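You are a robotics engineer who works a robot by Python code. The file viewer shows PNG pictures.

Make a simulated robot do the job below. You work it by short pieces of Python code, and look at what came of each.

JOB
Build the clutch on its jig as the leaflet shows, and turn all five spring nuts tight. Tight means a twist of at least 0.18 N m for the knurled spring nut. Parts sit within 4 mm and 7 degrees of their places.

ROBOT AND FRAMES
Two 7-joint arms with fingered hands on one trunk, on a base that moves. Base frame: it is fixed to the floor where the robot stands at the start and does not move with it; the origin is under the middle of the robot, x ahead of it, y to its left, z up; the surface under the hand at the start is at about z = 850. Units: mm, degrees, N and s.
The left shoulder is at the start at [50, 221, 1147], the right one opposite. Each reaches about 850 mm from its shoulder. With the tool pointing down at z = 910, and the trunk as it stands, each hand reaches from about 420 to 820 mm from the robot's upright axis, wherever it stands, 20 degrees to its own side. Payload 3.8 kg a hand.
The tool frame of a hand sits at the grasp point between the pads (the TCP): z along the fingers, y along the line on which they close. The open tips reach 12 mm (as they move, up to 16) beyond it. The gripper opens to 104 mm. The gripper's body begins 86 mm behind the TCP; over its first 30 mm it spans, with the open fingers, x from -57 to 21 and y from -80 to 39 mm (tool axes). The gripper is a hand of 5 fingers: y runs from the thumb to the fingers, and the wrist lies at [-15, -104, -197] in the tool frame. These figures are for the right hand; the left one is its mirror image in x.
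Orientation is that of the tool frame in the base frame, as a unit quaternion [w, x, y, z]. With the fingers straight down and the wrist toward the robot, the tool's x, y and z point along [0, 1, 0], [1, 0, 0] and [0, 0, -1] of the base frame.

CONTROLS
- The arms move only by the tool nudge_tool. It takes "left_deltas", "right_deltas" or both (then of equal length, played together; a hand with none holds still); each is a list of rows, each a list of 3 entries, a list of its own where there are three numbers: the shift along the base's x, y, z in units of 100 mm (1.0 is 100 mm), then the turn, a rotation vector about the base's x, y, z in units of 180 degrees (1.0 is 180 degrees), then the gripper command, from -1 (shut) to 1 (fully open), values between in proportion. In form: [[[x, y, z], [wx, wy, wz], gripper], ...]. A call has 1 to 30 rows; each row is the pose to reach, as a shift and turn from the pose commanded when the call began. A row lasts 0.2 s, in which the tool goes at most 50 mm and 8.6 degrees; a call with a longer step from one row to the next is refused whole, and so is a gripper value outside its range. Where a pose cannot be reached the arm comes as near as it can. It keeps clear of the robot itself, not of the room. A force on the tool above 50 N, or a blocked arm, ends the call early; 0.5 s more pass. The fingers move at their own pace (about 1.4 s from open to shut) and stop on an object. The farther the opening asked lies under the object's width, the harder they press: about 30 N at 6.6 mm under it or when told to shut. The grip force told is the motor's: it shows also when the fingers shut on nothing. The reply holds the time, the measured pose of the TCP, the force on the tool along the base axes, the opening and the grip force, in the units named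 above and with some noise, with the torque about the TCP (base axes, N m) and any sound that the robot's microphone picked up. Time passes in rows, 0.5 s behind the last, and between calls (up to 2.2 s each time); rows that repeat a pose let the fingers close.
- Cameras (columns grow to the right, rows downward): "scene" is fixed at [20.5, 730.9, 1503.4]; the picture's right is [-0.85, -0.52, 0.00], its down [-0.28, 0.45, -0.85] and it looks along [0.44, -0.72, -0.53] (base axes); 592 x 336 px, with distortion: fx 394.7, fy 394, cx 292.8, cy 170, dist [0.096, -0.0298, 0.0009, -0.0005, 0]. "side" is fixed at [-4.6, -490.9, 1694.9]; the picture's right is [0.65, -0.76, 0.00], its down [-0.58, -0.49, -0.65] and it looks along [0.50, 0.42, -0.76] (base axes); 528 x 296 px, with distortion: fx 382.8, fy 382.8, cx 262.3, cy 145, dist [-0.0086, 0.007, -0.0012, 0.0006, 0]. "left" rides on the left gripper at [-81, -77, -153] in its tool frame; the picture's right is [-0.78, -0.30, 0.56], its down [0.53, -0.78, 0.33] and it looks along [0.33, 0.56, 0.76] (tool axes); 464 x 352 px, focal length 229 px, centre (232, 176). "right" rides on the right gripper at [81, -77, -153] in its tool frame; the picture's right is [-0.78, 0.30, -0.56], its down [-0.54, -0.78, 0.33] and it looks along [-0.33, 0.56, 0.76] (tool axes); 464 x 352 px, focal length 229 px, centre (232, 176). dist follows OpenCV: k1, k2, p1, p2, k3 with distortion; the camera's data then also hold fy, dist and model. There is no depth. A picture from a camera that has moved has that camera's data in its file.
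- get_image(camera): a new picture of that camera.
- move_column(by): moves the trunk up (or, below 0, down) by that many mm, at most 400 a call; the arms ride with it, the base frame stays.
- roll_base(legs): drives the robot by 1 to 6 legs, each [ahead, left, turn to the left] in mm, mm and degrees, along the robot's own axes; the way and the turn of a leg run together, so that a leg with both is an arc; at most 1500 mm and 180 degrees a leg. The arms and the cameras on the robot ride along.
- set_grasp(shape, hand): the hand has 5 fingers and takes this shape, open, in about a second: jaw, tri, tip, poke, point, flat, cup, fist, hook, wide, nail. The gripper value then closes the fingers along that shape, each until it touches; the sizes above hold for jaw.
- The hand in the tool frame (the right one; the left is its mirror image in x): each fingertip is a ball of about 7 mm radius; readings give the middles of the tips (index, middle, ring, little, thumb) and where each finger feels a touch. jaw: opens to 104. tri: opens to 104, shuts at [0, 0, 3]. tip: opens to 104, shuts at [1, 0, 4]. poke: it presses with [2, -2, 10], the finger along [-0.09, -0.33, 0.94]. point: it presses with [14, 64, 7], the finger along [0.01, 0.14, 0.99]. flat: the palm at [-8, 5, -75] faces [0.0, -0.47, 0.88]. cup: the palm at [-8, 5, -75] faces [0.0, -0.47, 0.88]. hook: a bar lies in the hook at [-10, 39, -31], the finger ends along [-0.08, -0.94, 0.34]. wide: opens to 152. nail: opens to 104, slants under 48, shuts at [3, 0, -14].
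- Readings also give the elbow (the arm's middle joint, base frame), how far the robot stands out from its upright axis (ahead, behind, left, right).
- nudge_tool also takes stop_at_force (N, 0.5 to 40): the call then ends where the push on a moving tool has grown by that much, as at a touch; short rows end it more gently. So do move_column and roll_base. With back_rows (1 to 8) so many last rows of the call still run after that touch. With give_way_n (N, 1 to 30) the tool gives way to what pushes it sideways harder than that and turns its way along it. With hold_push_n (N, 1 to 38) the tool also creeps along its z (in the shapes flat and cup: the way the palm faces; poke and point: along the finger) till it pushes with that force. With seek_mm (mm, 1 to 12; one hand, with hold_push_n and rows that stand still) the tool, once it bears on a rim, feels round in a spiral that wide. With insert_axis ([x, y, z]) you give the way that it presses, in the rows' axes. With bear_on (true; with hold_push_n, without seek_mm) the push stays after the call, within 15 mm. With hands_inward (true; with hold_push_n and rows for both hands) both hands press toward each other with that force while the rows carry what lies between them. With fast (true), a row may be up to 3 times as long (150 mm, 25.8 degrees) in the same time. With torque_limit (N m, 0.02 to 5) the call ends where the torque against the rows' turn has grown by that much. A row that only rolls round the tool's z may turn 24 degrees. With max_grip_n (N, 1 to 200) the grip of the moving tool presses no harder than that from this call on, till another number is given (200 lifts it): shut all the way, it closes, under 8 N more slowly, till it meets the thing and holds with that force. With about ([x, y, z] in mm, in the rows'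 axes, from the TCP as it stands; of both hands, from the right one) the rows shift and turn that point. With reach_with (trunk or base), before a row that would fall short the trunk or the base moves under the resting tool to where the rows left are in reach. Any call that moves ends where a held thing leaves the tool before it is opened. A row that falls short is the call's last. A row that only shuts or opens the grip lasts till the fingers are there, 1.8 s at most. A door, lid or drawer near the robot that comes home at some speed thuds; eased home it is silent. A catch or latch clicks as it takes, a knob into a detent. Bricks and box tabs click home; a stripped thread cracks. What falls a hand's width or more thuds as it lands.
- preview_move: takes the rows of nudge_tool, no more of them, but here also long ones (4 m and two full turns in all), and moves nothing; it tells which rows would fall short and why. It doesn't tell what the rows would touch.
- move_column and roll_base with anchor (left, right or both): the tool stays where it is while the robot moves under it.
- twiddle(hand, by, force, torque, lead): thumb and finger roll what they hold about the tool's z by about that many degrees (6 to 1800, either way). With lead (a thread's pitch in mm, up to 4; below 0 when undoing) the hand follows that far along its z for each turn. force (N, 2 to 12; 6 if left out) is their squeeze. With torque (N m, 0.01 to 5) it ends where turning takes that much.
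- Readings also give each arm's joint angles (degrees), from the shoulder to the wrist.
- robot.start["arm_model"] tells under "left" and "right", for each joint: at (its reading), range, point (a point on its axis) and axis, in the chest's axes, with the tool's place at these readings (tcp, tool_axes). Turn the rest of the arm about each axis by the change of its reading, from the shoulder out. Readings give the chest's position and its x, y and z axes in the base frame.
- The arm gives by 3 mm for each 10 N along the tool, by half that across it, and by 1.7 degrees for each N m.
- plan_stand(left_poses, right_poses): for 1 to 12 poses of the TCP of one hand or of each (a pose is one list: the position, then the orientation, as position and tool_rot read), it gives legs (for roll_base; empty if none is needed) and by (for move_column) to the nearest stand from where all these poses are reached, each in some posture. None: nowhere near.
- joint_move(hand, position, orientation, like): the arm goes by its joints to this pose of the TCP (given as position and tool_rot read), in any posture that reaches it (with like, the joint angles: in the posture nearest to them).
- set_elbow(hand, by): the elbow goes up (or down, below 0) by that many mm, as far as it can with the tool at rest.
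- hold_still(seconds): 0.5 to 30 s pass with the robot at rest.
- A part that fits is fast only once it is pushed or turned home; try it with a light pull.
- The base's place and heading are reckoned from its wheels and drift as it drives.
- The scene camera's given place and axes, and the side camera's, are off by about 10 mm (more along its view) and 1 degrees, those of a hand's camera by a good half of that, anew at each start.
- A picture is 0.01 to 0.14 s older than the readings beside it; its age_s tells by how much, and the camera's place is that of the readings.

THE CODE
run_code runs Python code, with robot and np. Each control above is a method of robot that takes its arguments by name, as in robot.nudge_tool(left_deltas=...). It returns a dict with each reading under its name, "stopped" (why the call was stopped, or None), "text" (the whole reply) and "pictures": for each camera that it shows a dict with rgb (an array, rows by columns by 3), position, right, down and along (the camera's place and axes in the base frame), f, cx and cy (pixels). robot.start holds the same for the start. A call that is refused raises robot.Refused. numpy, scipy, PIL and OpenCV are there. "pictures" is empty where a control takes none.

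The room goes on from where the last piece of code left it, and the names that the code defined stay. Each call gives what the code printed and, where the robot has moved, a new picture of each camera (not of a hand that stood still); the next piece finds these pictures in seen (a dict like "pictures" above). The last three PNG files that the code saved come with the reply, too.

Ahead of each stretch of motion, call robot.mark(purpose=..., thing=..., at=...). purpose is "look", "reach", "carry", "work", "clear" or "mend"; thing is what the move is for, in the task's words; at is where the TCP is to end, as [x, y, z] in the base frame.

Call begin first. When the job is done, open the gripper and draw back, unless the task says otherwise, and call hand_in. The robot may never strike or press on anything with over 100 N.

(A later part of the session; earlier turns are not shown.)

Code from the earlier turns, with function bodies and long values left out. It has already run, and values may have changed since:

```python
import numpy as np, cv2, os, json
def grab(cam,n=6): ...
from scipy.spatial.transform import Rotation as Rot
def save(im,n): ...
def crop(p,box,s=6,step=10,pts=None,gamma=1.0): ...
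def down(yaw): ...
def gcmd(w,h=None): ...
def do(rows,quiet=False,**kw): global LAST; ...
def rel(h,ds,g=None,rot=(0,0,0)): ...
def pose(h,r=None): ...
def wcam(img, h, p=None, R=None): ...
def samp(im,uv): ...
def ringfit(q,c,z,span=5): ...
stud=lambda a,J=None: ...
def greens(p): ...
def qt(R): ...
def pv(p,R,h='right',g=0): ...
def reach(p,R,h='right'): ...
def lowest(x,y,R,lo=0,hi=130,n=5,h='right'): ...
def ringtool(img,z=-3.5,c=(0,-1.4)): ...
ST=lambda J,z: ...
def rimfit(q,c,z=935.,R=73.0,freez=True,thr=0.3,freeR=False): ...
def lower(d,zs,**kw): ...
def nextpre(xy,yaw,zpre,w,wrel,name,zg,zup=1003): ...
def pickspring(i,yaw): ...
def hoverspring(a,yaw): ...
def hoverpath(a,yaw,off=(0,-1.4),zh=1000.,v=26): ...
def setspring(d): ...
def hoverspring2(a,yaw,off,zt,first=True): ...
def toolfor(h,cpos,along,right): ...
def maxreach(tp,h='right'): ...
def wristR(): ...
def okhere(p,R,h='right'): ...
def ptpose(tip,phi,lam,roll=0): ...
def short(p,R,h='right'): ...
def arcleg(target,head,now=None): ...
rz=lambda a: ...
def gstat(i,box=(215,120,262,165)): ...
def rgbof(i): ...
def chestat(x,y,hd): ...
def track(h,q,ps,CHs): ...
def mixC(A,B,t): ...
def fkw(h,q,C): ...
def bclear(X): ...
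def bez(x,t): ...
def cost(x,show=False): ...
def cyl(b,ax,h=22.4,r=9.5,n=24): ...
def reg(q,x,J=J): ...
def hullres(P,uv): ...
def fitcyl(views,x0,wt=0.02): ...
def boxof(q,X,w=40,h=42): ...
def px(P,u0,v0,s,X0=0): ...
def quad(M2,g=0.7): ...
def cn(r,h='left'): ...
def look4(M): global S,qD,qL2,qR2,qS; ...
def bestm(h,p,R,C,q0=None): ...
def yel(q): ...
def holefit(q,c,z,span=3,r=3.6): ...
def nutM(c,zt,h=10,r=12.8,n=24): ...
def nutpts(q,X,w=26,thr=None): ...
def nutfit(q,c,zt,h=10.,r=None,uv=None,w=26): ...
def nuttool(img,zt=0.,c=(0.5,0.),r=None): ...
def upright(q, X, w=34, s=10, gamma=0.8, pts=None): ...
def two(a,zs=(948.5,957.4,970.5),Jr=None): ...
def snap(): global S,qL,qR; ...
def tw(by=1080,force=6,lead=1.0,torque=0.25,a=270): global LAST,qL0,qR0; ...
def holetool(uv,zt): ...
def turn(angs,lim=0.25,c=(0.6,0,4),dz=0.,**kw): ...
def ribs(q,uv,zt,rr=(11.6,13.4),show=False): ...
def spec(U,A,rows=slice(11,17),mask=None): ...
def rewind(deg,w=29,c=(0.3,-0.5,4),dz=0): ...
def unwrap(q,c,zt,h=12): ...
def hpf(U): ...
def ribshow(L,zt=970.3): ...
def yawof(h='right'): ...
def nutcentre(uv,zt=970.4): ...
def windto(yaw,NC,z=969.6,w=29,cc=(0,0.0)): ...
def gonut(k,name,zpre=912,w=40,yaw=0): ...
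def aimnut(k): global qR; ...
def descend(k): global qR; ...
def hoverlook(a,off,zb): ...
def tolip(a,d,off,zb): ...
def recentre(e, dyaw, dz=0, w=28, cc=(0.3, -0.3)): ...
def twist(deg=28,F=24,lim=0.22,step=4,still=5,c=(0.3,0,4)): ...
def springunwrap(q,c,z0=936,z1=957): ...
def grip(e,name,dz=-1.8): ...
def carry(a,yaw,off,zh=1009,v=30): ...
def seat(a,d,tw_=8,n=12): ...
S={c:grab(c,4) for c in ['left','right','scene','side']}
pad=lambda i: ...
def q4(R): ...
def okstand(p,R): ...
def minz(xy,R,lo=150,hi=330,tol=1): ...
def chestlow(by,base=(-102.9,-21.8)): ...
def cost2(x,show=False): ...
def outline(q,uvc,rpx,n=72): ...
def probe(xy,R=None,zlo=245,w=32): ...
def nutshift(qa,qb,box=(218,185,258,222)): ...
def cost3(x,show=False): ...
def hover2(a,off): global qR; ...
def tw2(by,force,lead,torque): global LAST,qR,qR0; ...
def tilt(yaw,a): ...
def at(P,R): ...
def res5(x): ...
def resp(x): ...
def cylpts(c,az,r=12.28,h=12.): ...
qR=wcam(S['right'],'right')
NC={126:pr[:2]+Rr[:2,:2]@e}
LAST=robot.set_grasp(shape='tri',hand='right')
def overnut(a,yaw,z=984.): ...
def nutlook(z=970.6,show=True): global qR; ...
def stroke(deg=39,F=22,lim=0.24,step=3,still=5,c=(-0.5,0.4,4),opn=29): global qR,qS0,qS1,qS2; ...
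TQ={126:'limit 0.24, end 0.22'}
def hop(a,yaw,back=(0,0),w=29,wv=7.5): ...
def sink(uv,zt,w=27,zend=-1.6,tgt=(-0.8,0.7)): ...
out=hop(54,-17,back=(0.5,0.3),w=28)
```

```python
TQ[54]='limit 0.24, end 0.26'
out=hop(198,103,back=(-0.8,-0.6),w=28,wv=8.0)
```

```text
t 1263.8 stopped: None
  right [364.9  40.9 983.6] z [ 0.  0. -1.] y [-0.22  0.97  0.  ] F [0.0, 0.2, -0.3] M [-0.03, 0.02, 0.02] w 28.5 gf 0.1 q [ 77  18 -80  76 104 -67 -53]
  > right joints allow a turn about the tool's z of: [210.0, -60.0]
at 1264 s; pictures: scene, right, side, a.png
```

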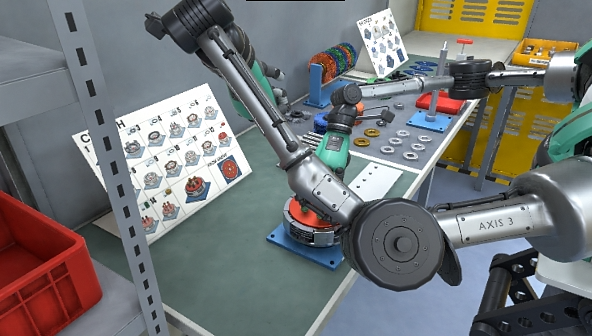

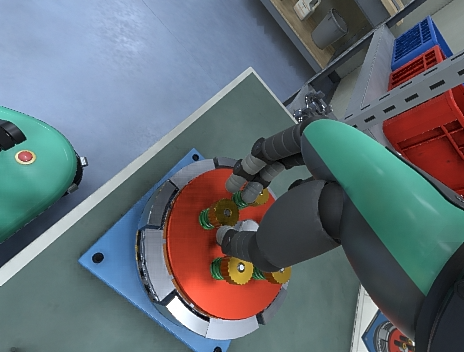

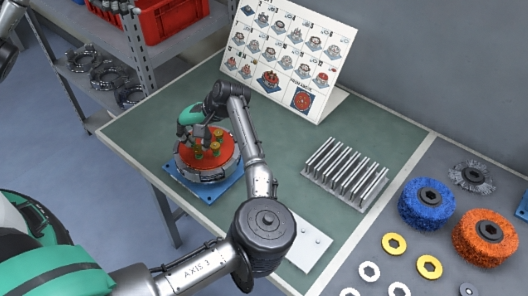

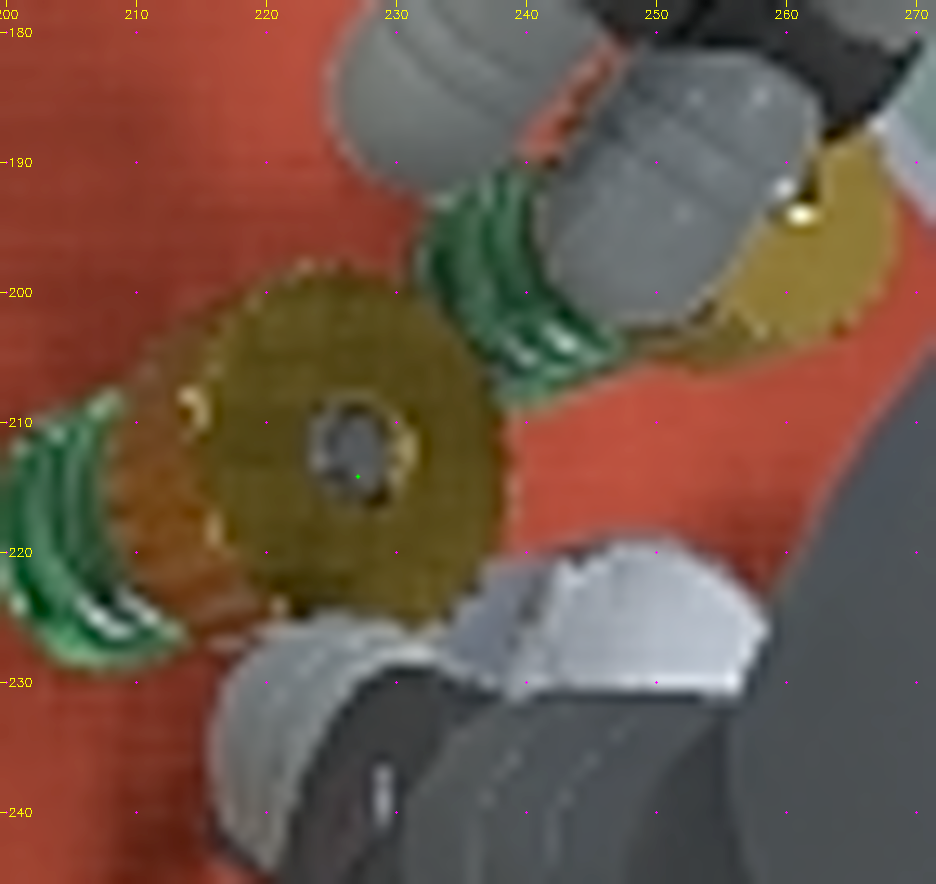

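```python
def sink2(uv,zt,dyaw,w=27,zend=-1.6,tgt=(-1.1,0.4)):
    pr,Rr=pose('right'); e=holetool(uv,zt); R2=Rot.from_euler('z',dyaw,degrees=True).as_matrix()@Rr; d=Rr[:2,:2]@e-R2[:2,:2]@np.array(tgt); D=zt-zend; print('nut in tool',np.round(e,2))
    seq=[(0.3,0.0),(0.7,0.05),(0.95,0.16),(1,0.4),(1,0.65),(1,0.87),(1,1)]
    r=do({'right_deltas':[[[d[0]*t/100,d[1]*t/100,-D*k/100],[0,0,dyaw*t/180],gcmd(w,'right')] for t,k in seq]},stop_at_force=4); return nutlook()
pr,Rr=sink2((226.8,212.1),13.3,20,w=28)
```

```text
nut in tool [-1.39  0.76]
t 1265.7 stopped: None
  right [364.3  41.5 968.4] z [ 0. -0. -1.] y [-0.54  0.84 -0.  ] F [0.0, -0.5, -0.3] M [0.03, 0.01, 0.01] w 28.5 gf 0.1 q [ 77  10 -80  61 109 -79 -78]
  > right joints allow a turn about the tool's z of: [220.0, -40.0]
at 1266 s; pictures: scene, right, side, a.png
```

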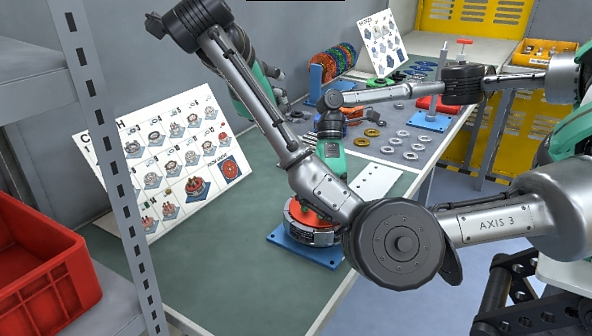

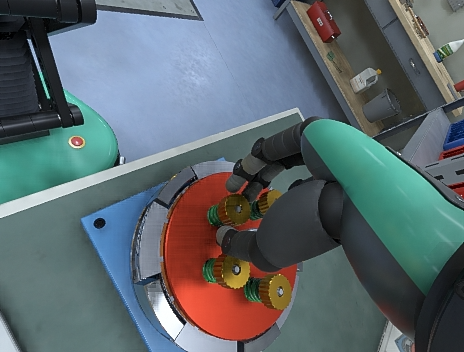

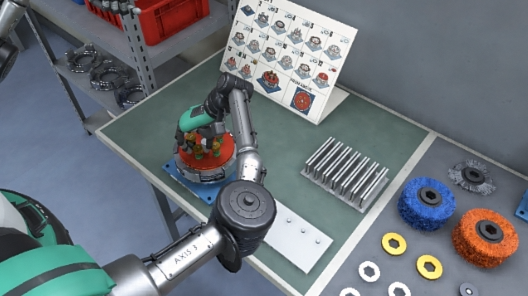

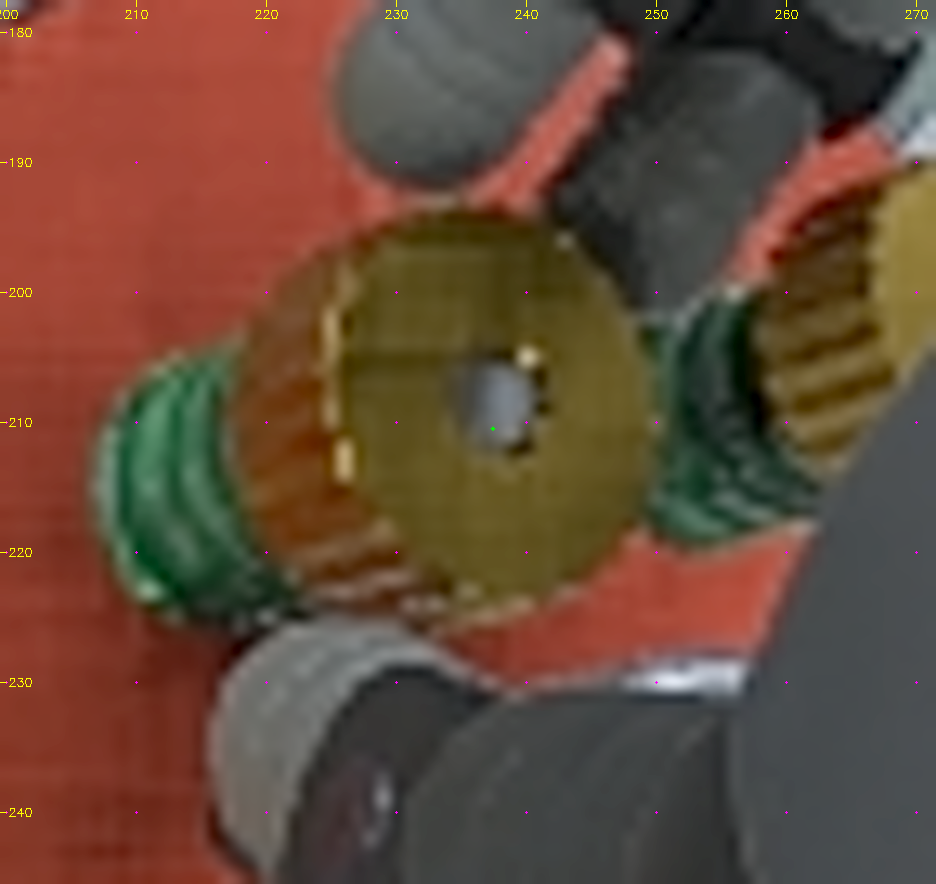

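```python
def stroke(deg=39,F=22,lim=0.24,step=3,still=5,c=(-0.8,0.4,4),opn=27,sh=(0,0)):
    global qS0,qS1,qS2,qR
    pr,Rr=pose('right'); qS0=qR; m0=LAST['right_moment'][2]; d=Rr[:2,:2]@np.array(sh,float)/100
    robot.mark(purpose='work',thing='spring nut',at=[*map(float,pr)])
    A=[0]*still+list(np.arange(step,deg+.1,step)); y0=yawof()
    r=do({'right_deltas':[[[d[0],d[1],0],[0,0,-float(a)/180],-1] for a in A]},quiet=True,torque_limit=lim,max_grip_n=F,about=[float(v) for v in Rr@np.array(c)])
    print('yaw',round(y0,1),'->',round(yawof(),1),'| M',r['right_moment'],'base',m0,'| F',r['right_force'],'grip',r['right_grasp_force'],'w',r['right_width'],'|',r['stopped'])
    print('  tips',r['right_fingertips'][:2],r['right_fingertips'][4],'touch',r.get('right_touch'),[l for l in r['text'].split('\n') if 'sound' in l or 'heard' in l])
    qS1=wcam(grab('right',6),'right')
    r2=do(rel('right',[(0,0,0)]*2,g=opn),quiet=True,max_grip_n=200); print('  open',r2['right_position'],round(yawof(),1),r2['right_moment'],r2['right_force'])
    S['right']=grab('right',10); qR=qS2=wcam(S['right'],'right')
    save(np.hstack([crop(q,(210,182,264,238),10,10,gamma=0.75) for q in (qS0,qS1,qS2)]),'a.png'); return r
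print(holetool((237.7,208.3),-1.6))
r=stroke(33,22,0.24,sh=(-0.8,0.2))
```

```text
[-2.07  1.25]
yaw 122.9 -> 101.8 | M [0.06, 0.02, 0.29] base 0.01 | F [-0.5, -1.2, 0.8] grip 22.1 w 15.3 | stopped in row 14 (right hand): the torque grew by the amount asked; the commanded pose is now the measured one
  tips [[8.9, 13.3, 4.4], [-8.5, 14.5, 2.7]] [-3.5, -15.8, 2.0] touch [[7.3, 11.2, 4.5], [-5.7, 11.8, 2.9], None, None, [-2.9, -11.9, 2.0]] []
  open [363.2, 39.4, 968.1] 101.5 [0.09, -0.01, 0.01] [-0.9, -3.9, 2.1]
at 1271 s; pictures: scene, right, side, a.png
```

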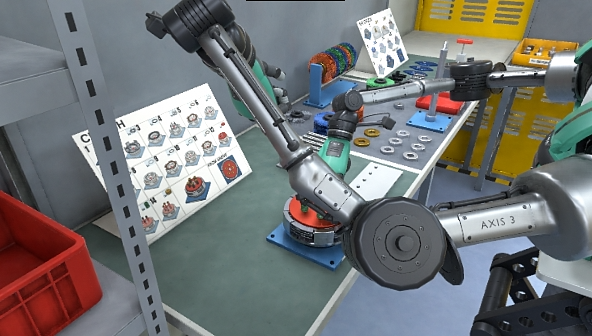

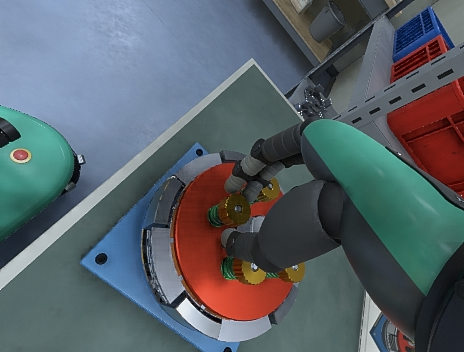

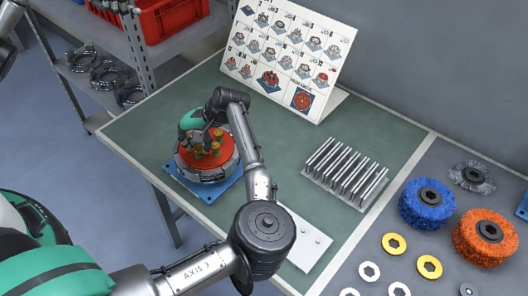

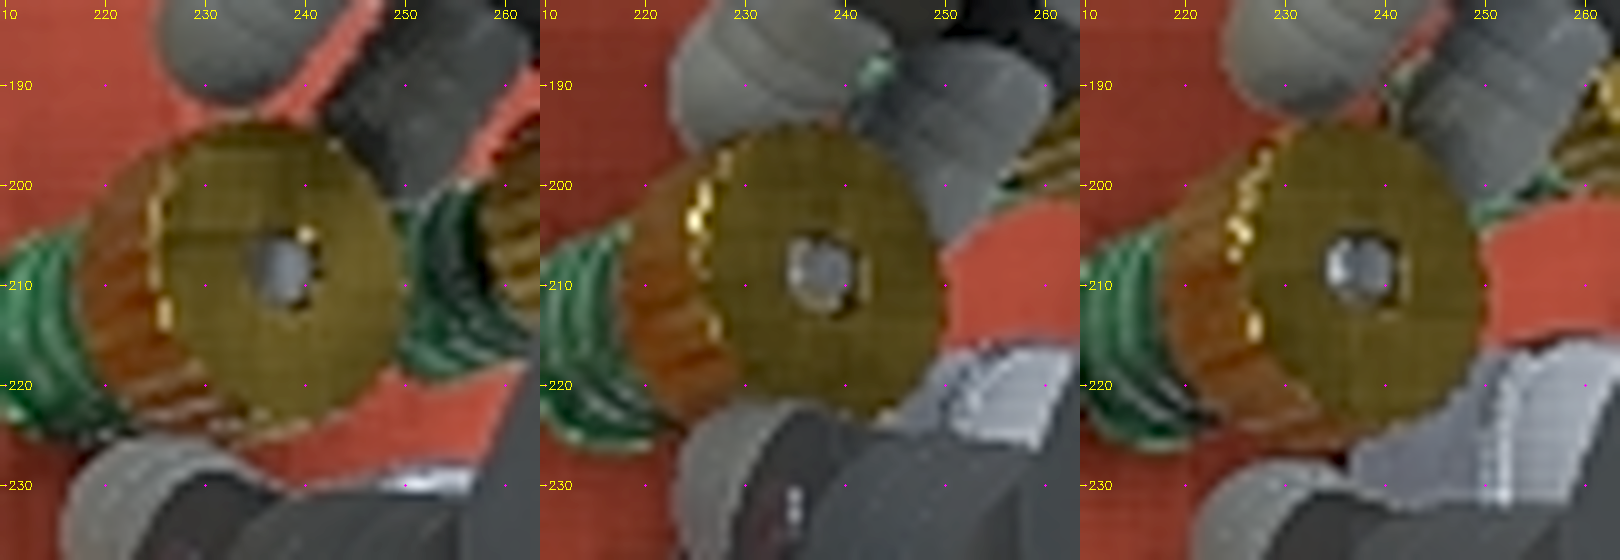

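```python
TQ[198]='limit 0.24, end 0.29'
out=hop(342,101,back=(0,-1.2),w=27)
```

```text
t 1272.6 stopped: None
  right [436.   39.2 984.3] z [-0.  0. -1.] y [-0.19  0.98  0.  ] F [-0.1, -0.5, 0.4] M [-0.02, -0.03, -0.01] w 27.9 gf 0.2 q [ 79   6 -77  48 105 -72 -66]
  > right joints allow a turn about the tool's z of: [170.0, -10.0]
at 1273 s; pictures: scene, right, side, a.png
```

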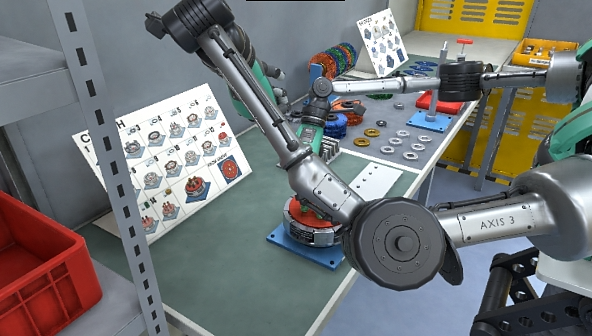

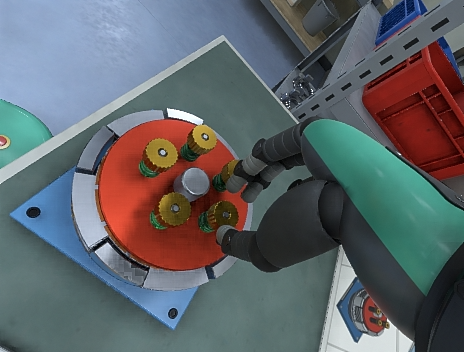

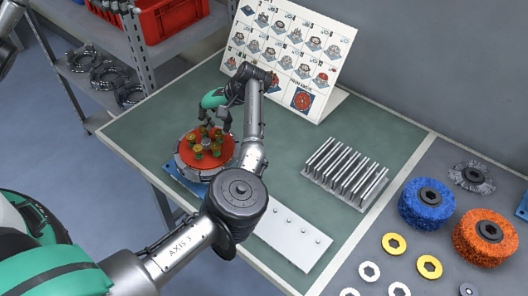

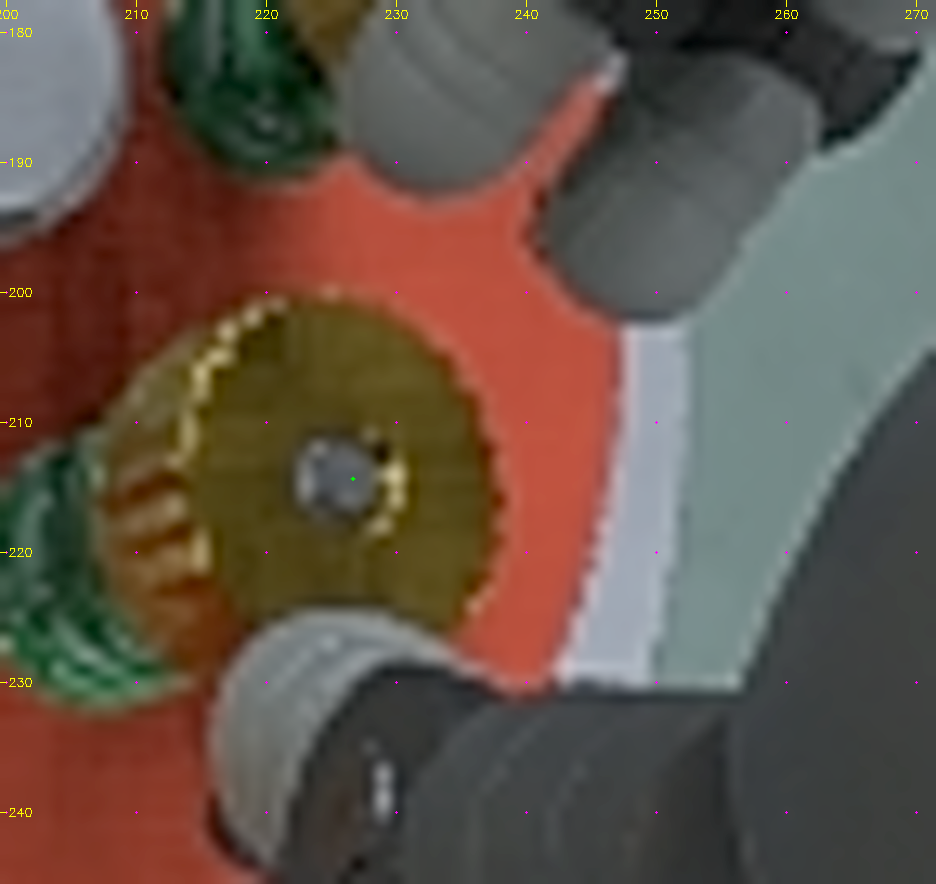

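```python
pr,Rr=sink((226.0,214.5),13.6,w=27,tgt=(-1.2,0.6))
```

```text
nut in tool [-1.6  -1.38]
t 1274.1 stopped: None
  right [437.1  37.3 970.6] z [ 0.  0. -1.] y [-0.19  0.98  0.  ] F [0.6, -0.9, 2.2] M [0.08, -0.01, -0.06] w 27.6 gf 0.0 q [ 77   6 -76  47 105 -72 -68]
  > right_touch: [-, [-4.1, 36.9, -0.2], -, -, -]
  > right joints allow a turn about the tool's z of: [170.0, -10.0]
at 1274 s; pictures: scene, right, side, a.png
```

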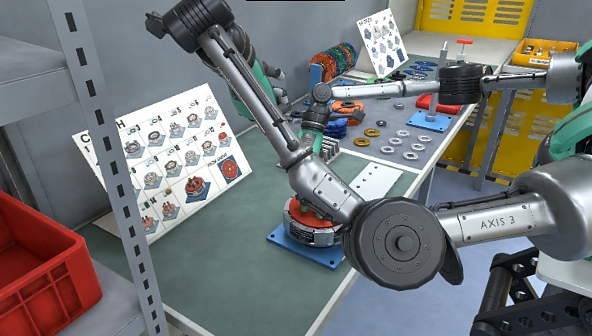

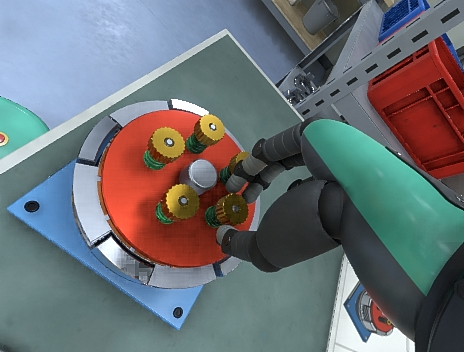

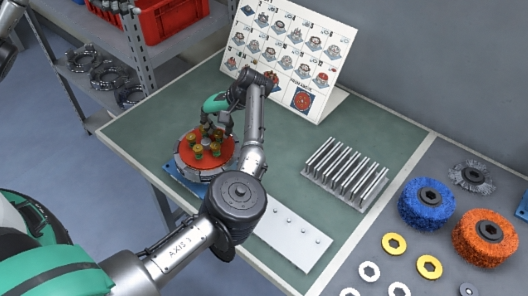

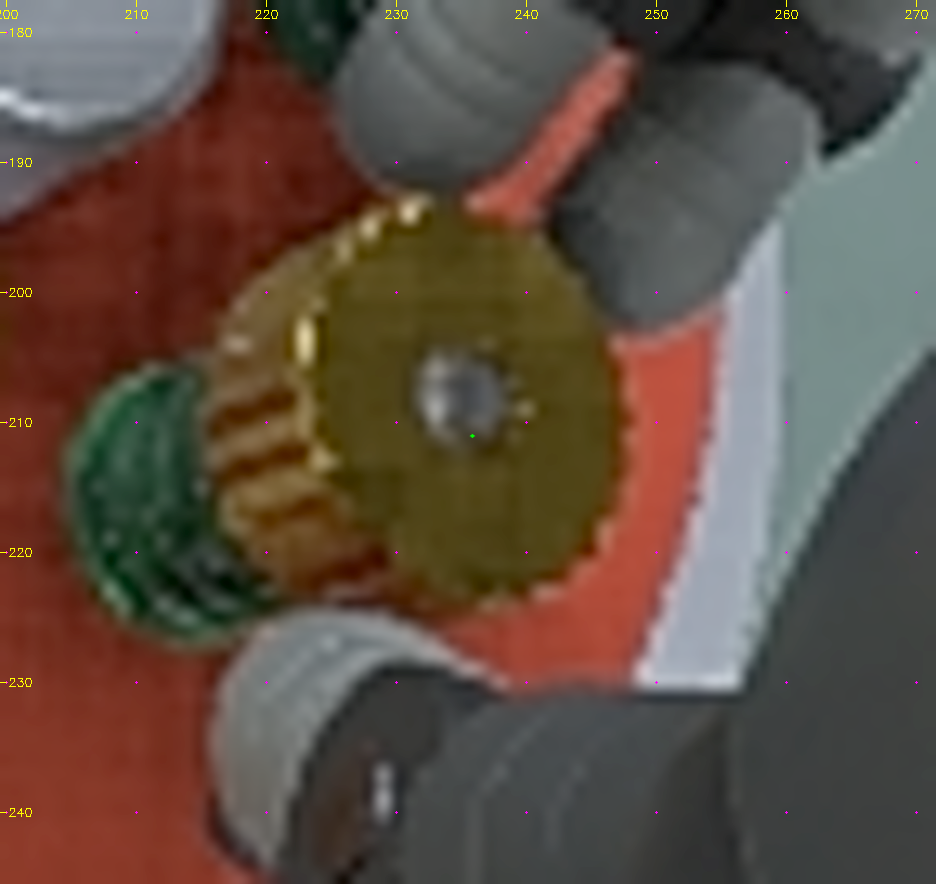

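```python
r=stroke(33,22,0.28,sh=(0.4,0.2),opn=26)
```

```text
yaw 100.9 -> 68.3 | M [0.03, 0.01, 0.15] base -0.06 | F [-0.8, -1.0, 0.2] grip 22.0 w 15.5 | None
  tips [[9.2, 15.2, 3.9], [-8.9, 15.0, 2.9]] [-2.3, -16.8, 3.1] touch [[7.0, 10.5, 3.7], [-6.3, 10.6, 3.1], None, None, [-1.0, -12.1, 2.3]] []
  open [435.7, 35.6, 970.6] 68.1 [0.04, -0.01, -0.02] [-0.6, -0.7, 0.5]
at 1280 s; pictures: scene, right, side, a.png
```

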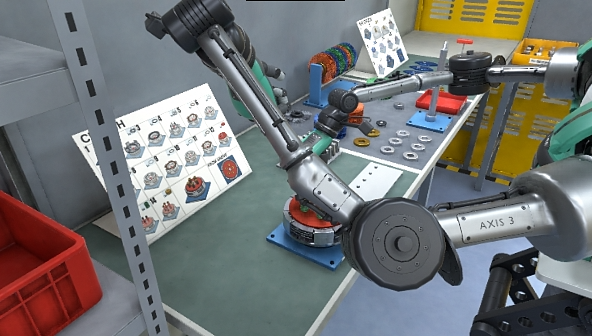

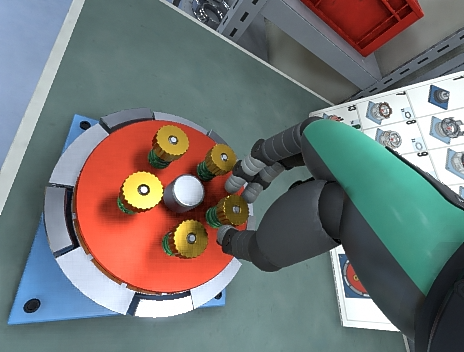

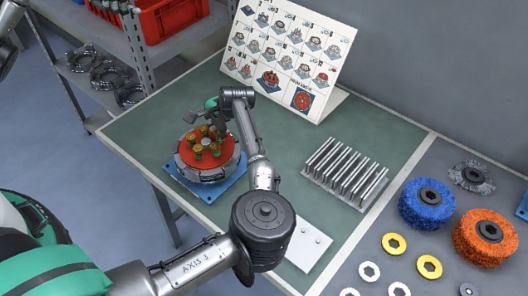

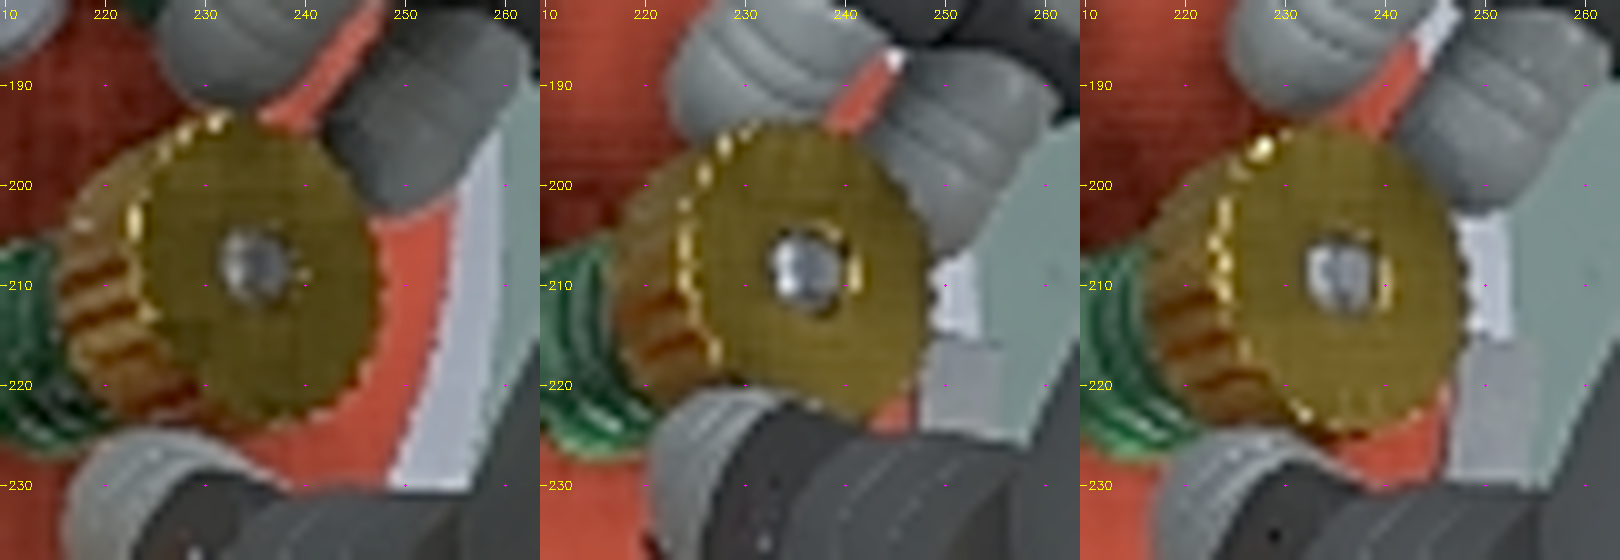

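```python
print(holetool((236.0,208.9),-0.8))
r=do(rel('right',[(0,0,-1.0)],g=26),quiet=True); print(r['right_position'],r['right_force'],r['right_moment'],r.get('right_touch'))
r=stroke(30,22,0.24,sh=(0.0,-0.3),opn=26)
```

```text
[-1.23  0.41]
[437.5, 36.9, 969.7] [0.4, 0.2, 0.6] [0.0, -0.02, -0.05] None
yaw 68.1 -> 38.3 | M [0.04, 0.0, 0.22] base -0.05 | F [0.7, -3.1, -0.1] grip 21.0 w 14.5 | None
  tips [[8.0, 13.8, 3.8], [-7.5, 14.2, 2.9]] [-2.7, -16.9, 2.8] touch [[6.7, 11.4, 4.1], [-6.2, 10.6, 2.8], None, None, [-1.7, -13.0, 2.9]] []
  open [436.4, 37.5, 968.1] 38.0 [0.02, 0.03, 0.05] [0.6, 0.5, 0.0]
at 1286 s; pictures: scene, right, side, a.png
```

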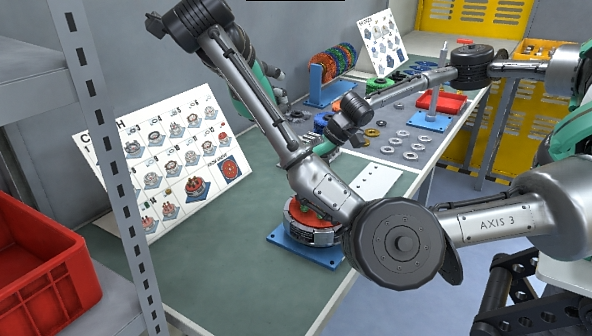

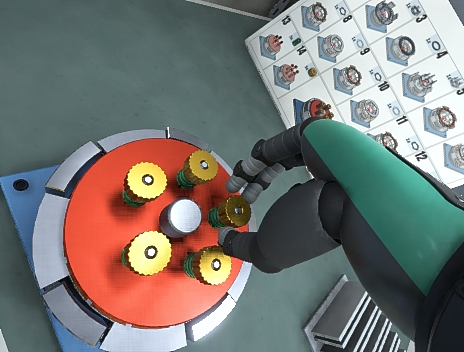

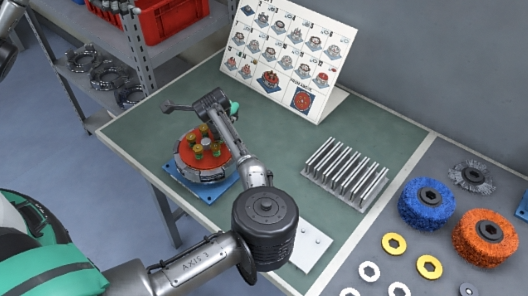

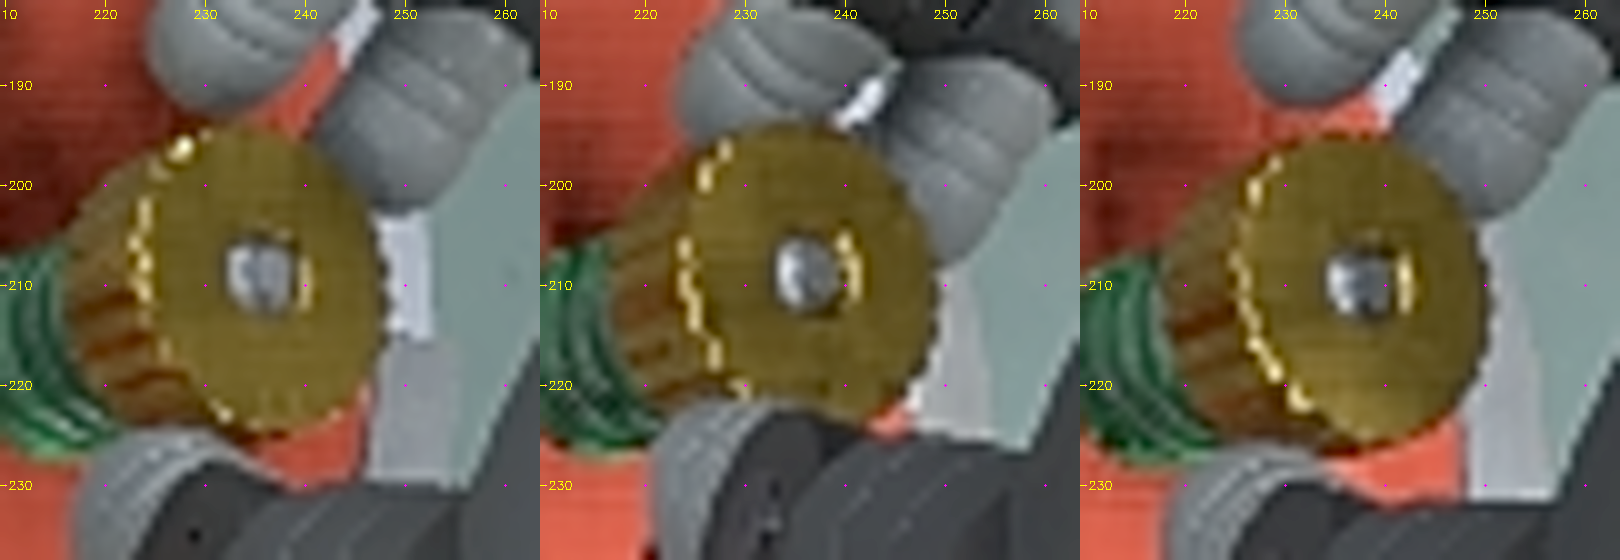

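```python
e=holetool((238.0,209.5),-2.0); print(e)
pr,Rr=pose('right'); dy=27; R2=Rot.from_euler('z',dy,degrees=True).as_matrix()@Rr; d=Rr[:2,:2]@e-R2[:2,:2]@np.array([-1.6,0.5])
r=do({'right_deltas':[[[d[0]*t/100,d[1]*t/100,0],[0,0,dy*t/180],gcmd(26,'right')] for t in (0.2,0.5,0.8,1,1)]},stop_at_force=5); print(r['right_moment'])
pr,Rr=nutlook()
```

```text
[-2.46  0.27]
t 1287.7 stopped: None
  right [437.5  37.4 969.2] z [-0. -0. -1.] y [ 0.43  0.9  -0.  ] F [-0.1, 0.0, -0.3] M [-0.01, -0.02, 0.0] w 28.0 gf 0.1 q [ 81  19 -89  74  88 -48 -13]
  > right joints allow a turn about the tool's z of: [130.0, -50.0]
[-0.01, -0.02, 0.0]
at 1288 s; pictures: scene, right, side, a.png
```

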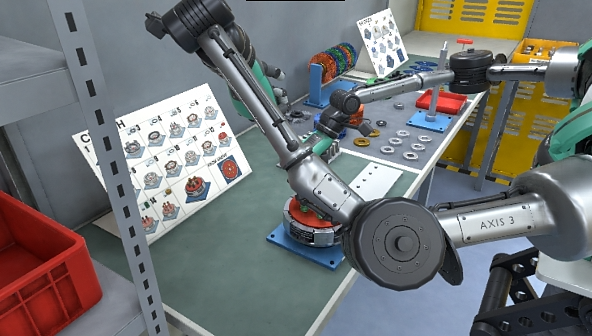

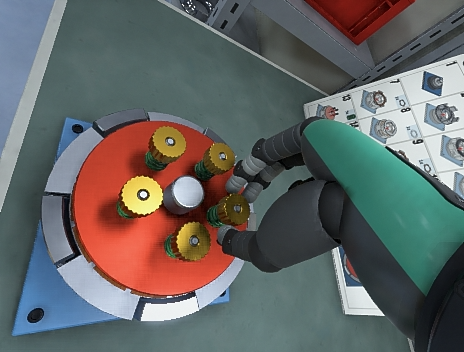

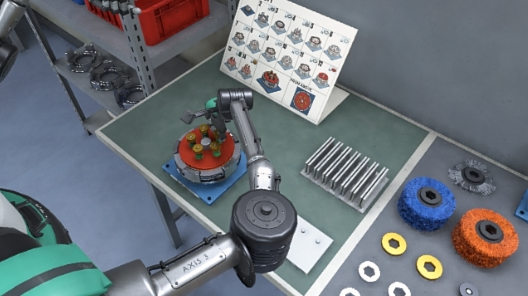

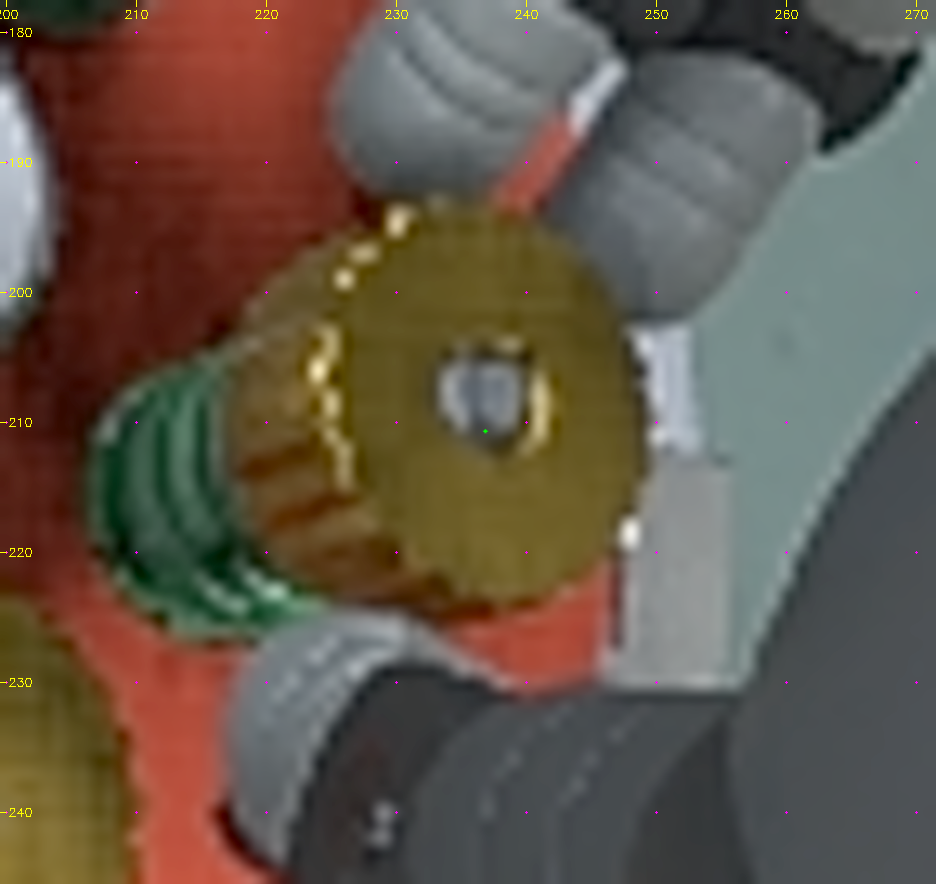

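```python
r=stroke(27,24,0.24,c=(-1.2,0.6,4),opn=26)
```

```text
yaw 64.8 -> 38.3 | M [-0.01, -0.01, 0.2] base 0.0 | F [0.2, -1.8, -1.1] grip 23.9 w 16.1 | None
  tips [[8.5, 15.8, 4.0], [-9.1, 12.9, 3.5]] [-1.6, -15.7, 3.0] touch [[8.0, 11.8, 4.0], [-5.9, 9.8, 2.7], None, None, [0.1, -12.1, 1.6]] []
  open [435.9, 36.3, 968.5] 37.9 [0.01, 0.0, -0.03] [1.0, -0.5, -0.5]
at 1294 s; pictures: scene, right, side, a.png
```

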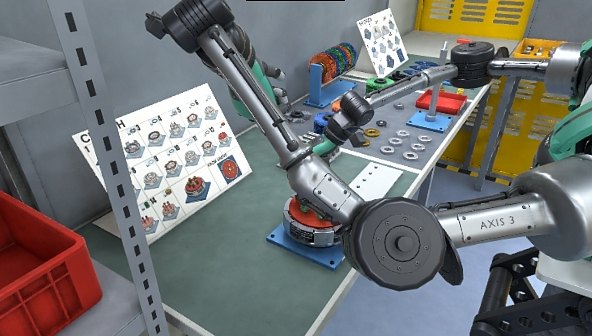

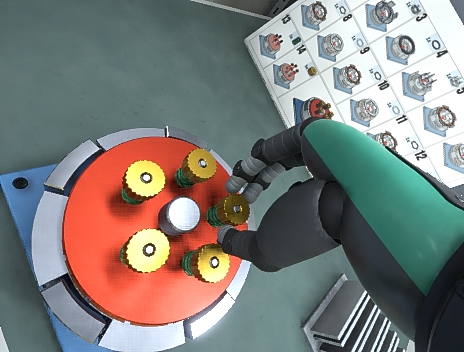

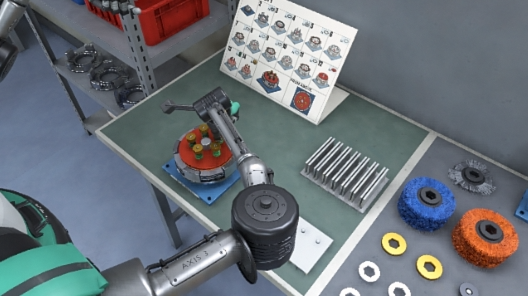

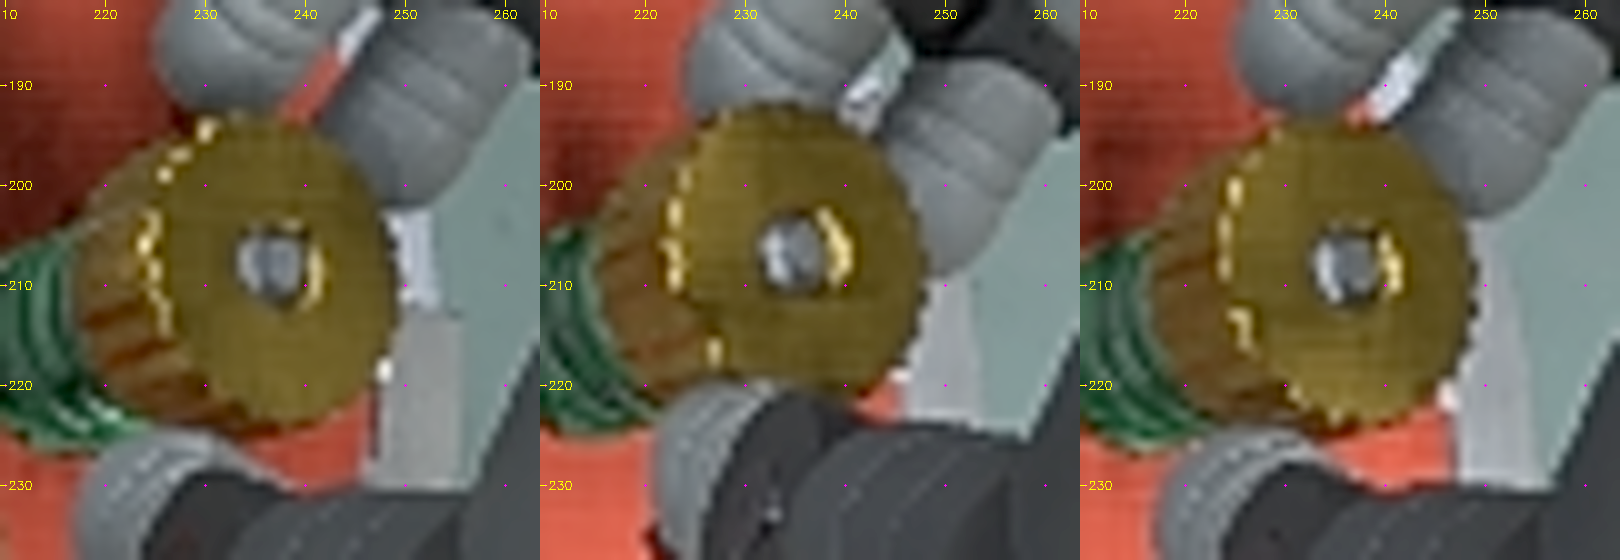

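```python
e=holetool((236.5,208.2),-2.0); print(e)
pr,Rr=pose('right'); dy=28; R2=Rot.from_euler('z',dy,degrees=True).as_matrix()@Rr; d=Rr[:2,:2]@e-R2[:2,:2]@np.array([-1.6,0.2])
r=do({'right_deltas':[[[d[0]*t/100,d[1]*t/100,0],[0,0,dy*t/180],gcmd(26,'right')] for t in (0.2,0.5,0.8,1)]},quiet=True); print(r['right_moment'],r['right_force'],r.get('right_touch'))
def probe_twist(F=24,first=14,step=3,nmax=6,goal=0.235,drift=0.07,c=(-1.4,0.4,4)):
    out=[]; pr,Rr=pose('right')
    def rowsfor(A):
        pr,Rr=pose('right'); xh=Rr[:,0]
        return {'right_deltas':[[(xh*drift*a/100).tolist(),[0,0,-float(a)/180],-1] for a in A]},[float(v) for v in Rr@np.array(c)]
    for k in range(nmax+1):
        rows,ab=rowsfor([0]*5+list(np.linspace(0,first,5)[1:]) if k==0 else [step])
        r=do(rows,quiet=True,max_grip_n=F,about=ab); pr,Rr=pose('right'); Ft=Rr.T@np.array(r['right_force'])
        out.append(r['right_moment'][2]); print(round(yawof(),1),'Mz',out[-1],'F tool',np.round(Ft,1),r['right_fingertips'][0][:2],r['right_fingertips'][1][:2],r['right_fingertips'][4][:2],round(r['clock'],1))
        if len(out)>=2 and np.mean(out[-2:])>=goal: break
        if np.hypot(*Ft[:2])>8: break
    return out
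robot.mark(purpose='work',thing='spring nut',at=[436.5,37.,969.])
M342=probe_twist()
qS1=wcam(grab('right',6),'right')
r2=do(rel('right',[(0,0,0)]*2,g=26),quiet=True,max_grip_n=200); print('open',r2['right_moment'],r2['right_force'])
S['right']=grab('right',10); qR=wcam(S['right'],'right')
save(np.hstack([crop(q,(210,182,264,238),10,10,gamma=0.75) for q in (qS2,qS1,qR)]),'a.png')
```

```text
[-0.81  0.53]
[0.04, -0.01, 0.02] [-0.2, -0.3, -0.8] None
51.9 Mz 0.07 F tool [ 1.7 -1.6  0.2] [9.6, 13.8] [-10.2, 15.4] [-3.6, -16.2] 1298.0
49.1 Mz 0.14 F tool [ 1.4 -2.5  0.2] [9.6, 13.8] [-10.2, 15.4] [-3.6, -16.2] 1298.6
46.1 Mz 0.23 F tool [ 0.7 -1.2  0.1] [10.4, 12.3] [-10.2, 15.4] [-3.6, -16.2] 1299.2
43.2 Mz 0.22 F tool [ 1.4 -0.5  0.1] [8.5, 13.2] [-10.2, 15.4] [-3.6, -16.2] 1299.9
40.2 Mz 0.01 F tool [3.1 7.6 0.5] [7.3, 10.5] [-8.6, 12.0] [14.4, 5.1] 1300.5
open [-0.04, 0.0, 0.02] [-0.3, -0.3, -0.7]
at 1303 s; pictures: scene, right, side, a.png
```

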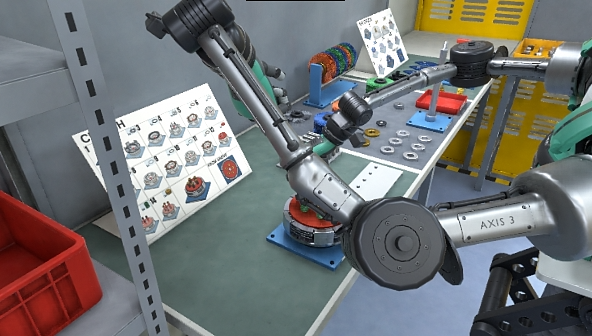

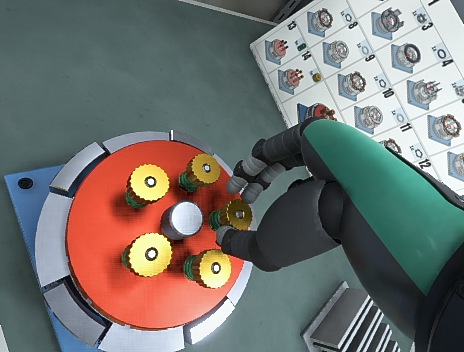

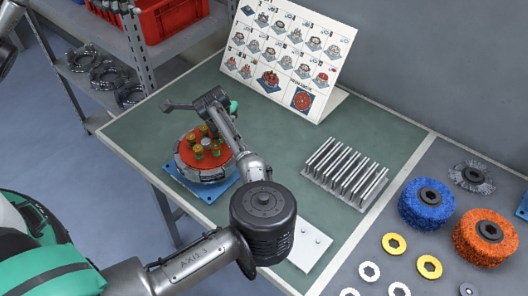

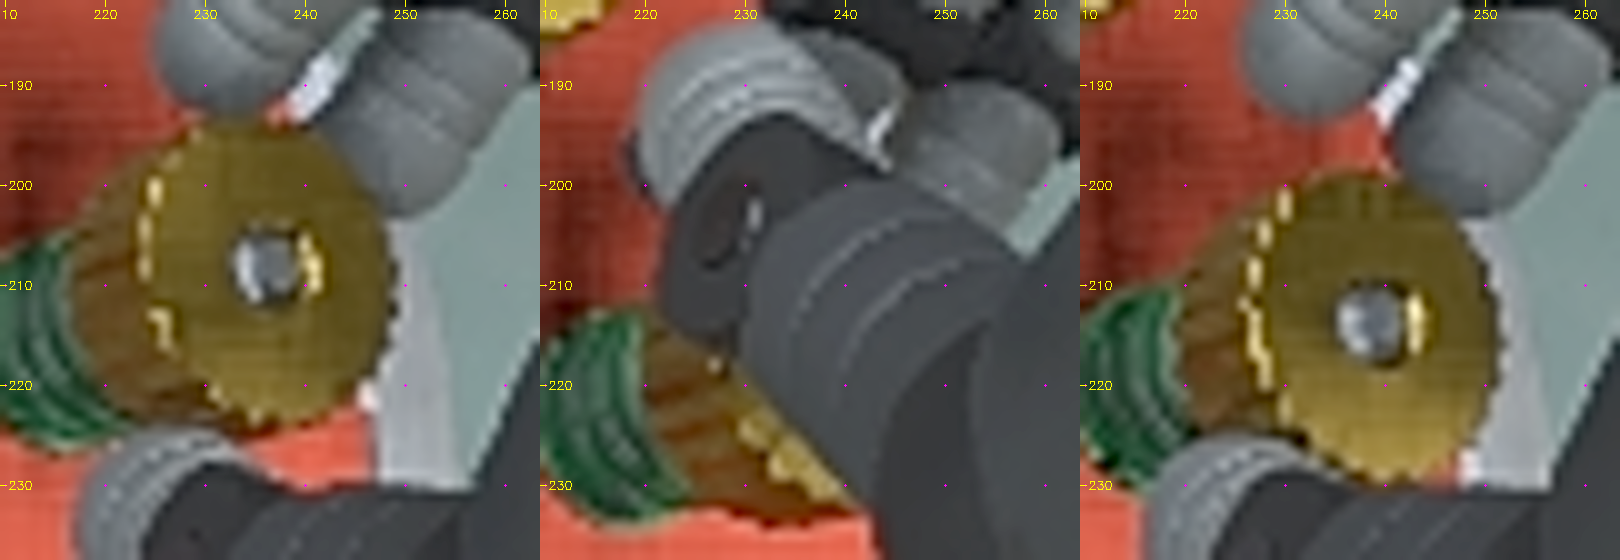

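```python
print(yawof())
ribshow([(qS0,(237.2,208.2)),(qS2,(236.5,208.2)),(qR,(239.2,213.9))])
```

```text
39.58516036644118
az 201 [(154.5, 6), (171.0, 9), (196.5, 25), (212.5, 21), (226.5, 5), (246.0, 17)]
az 174 [(139.5, 13), (153.5, 17), (167.5, 6), (189.5, 9), (212.0, 13)]
az 173 [(134.0, 9), (148.5, 13), (163.0, 9), (190.5, 25), (205.5, 17), (217.5, 31)]
at 1303 s; pictures: a.png
```

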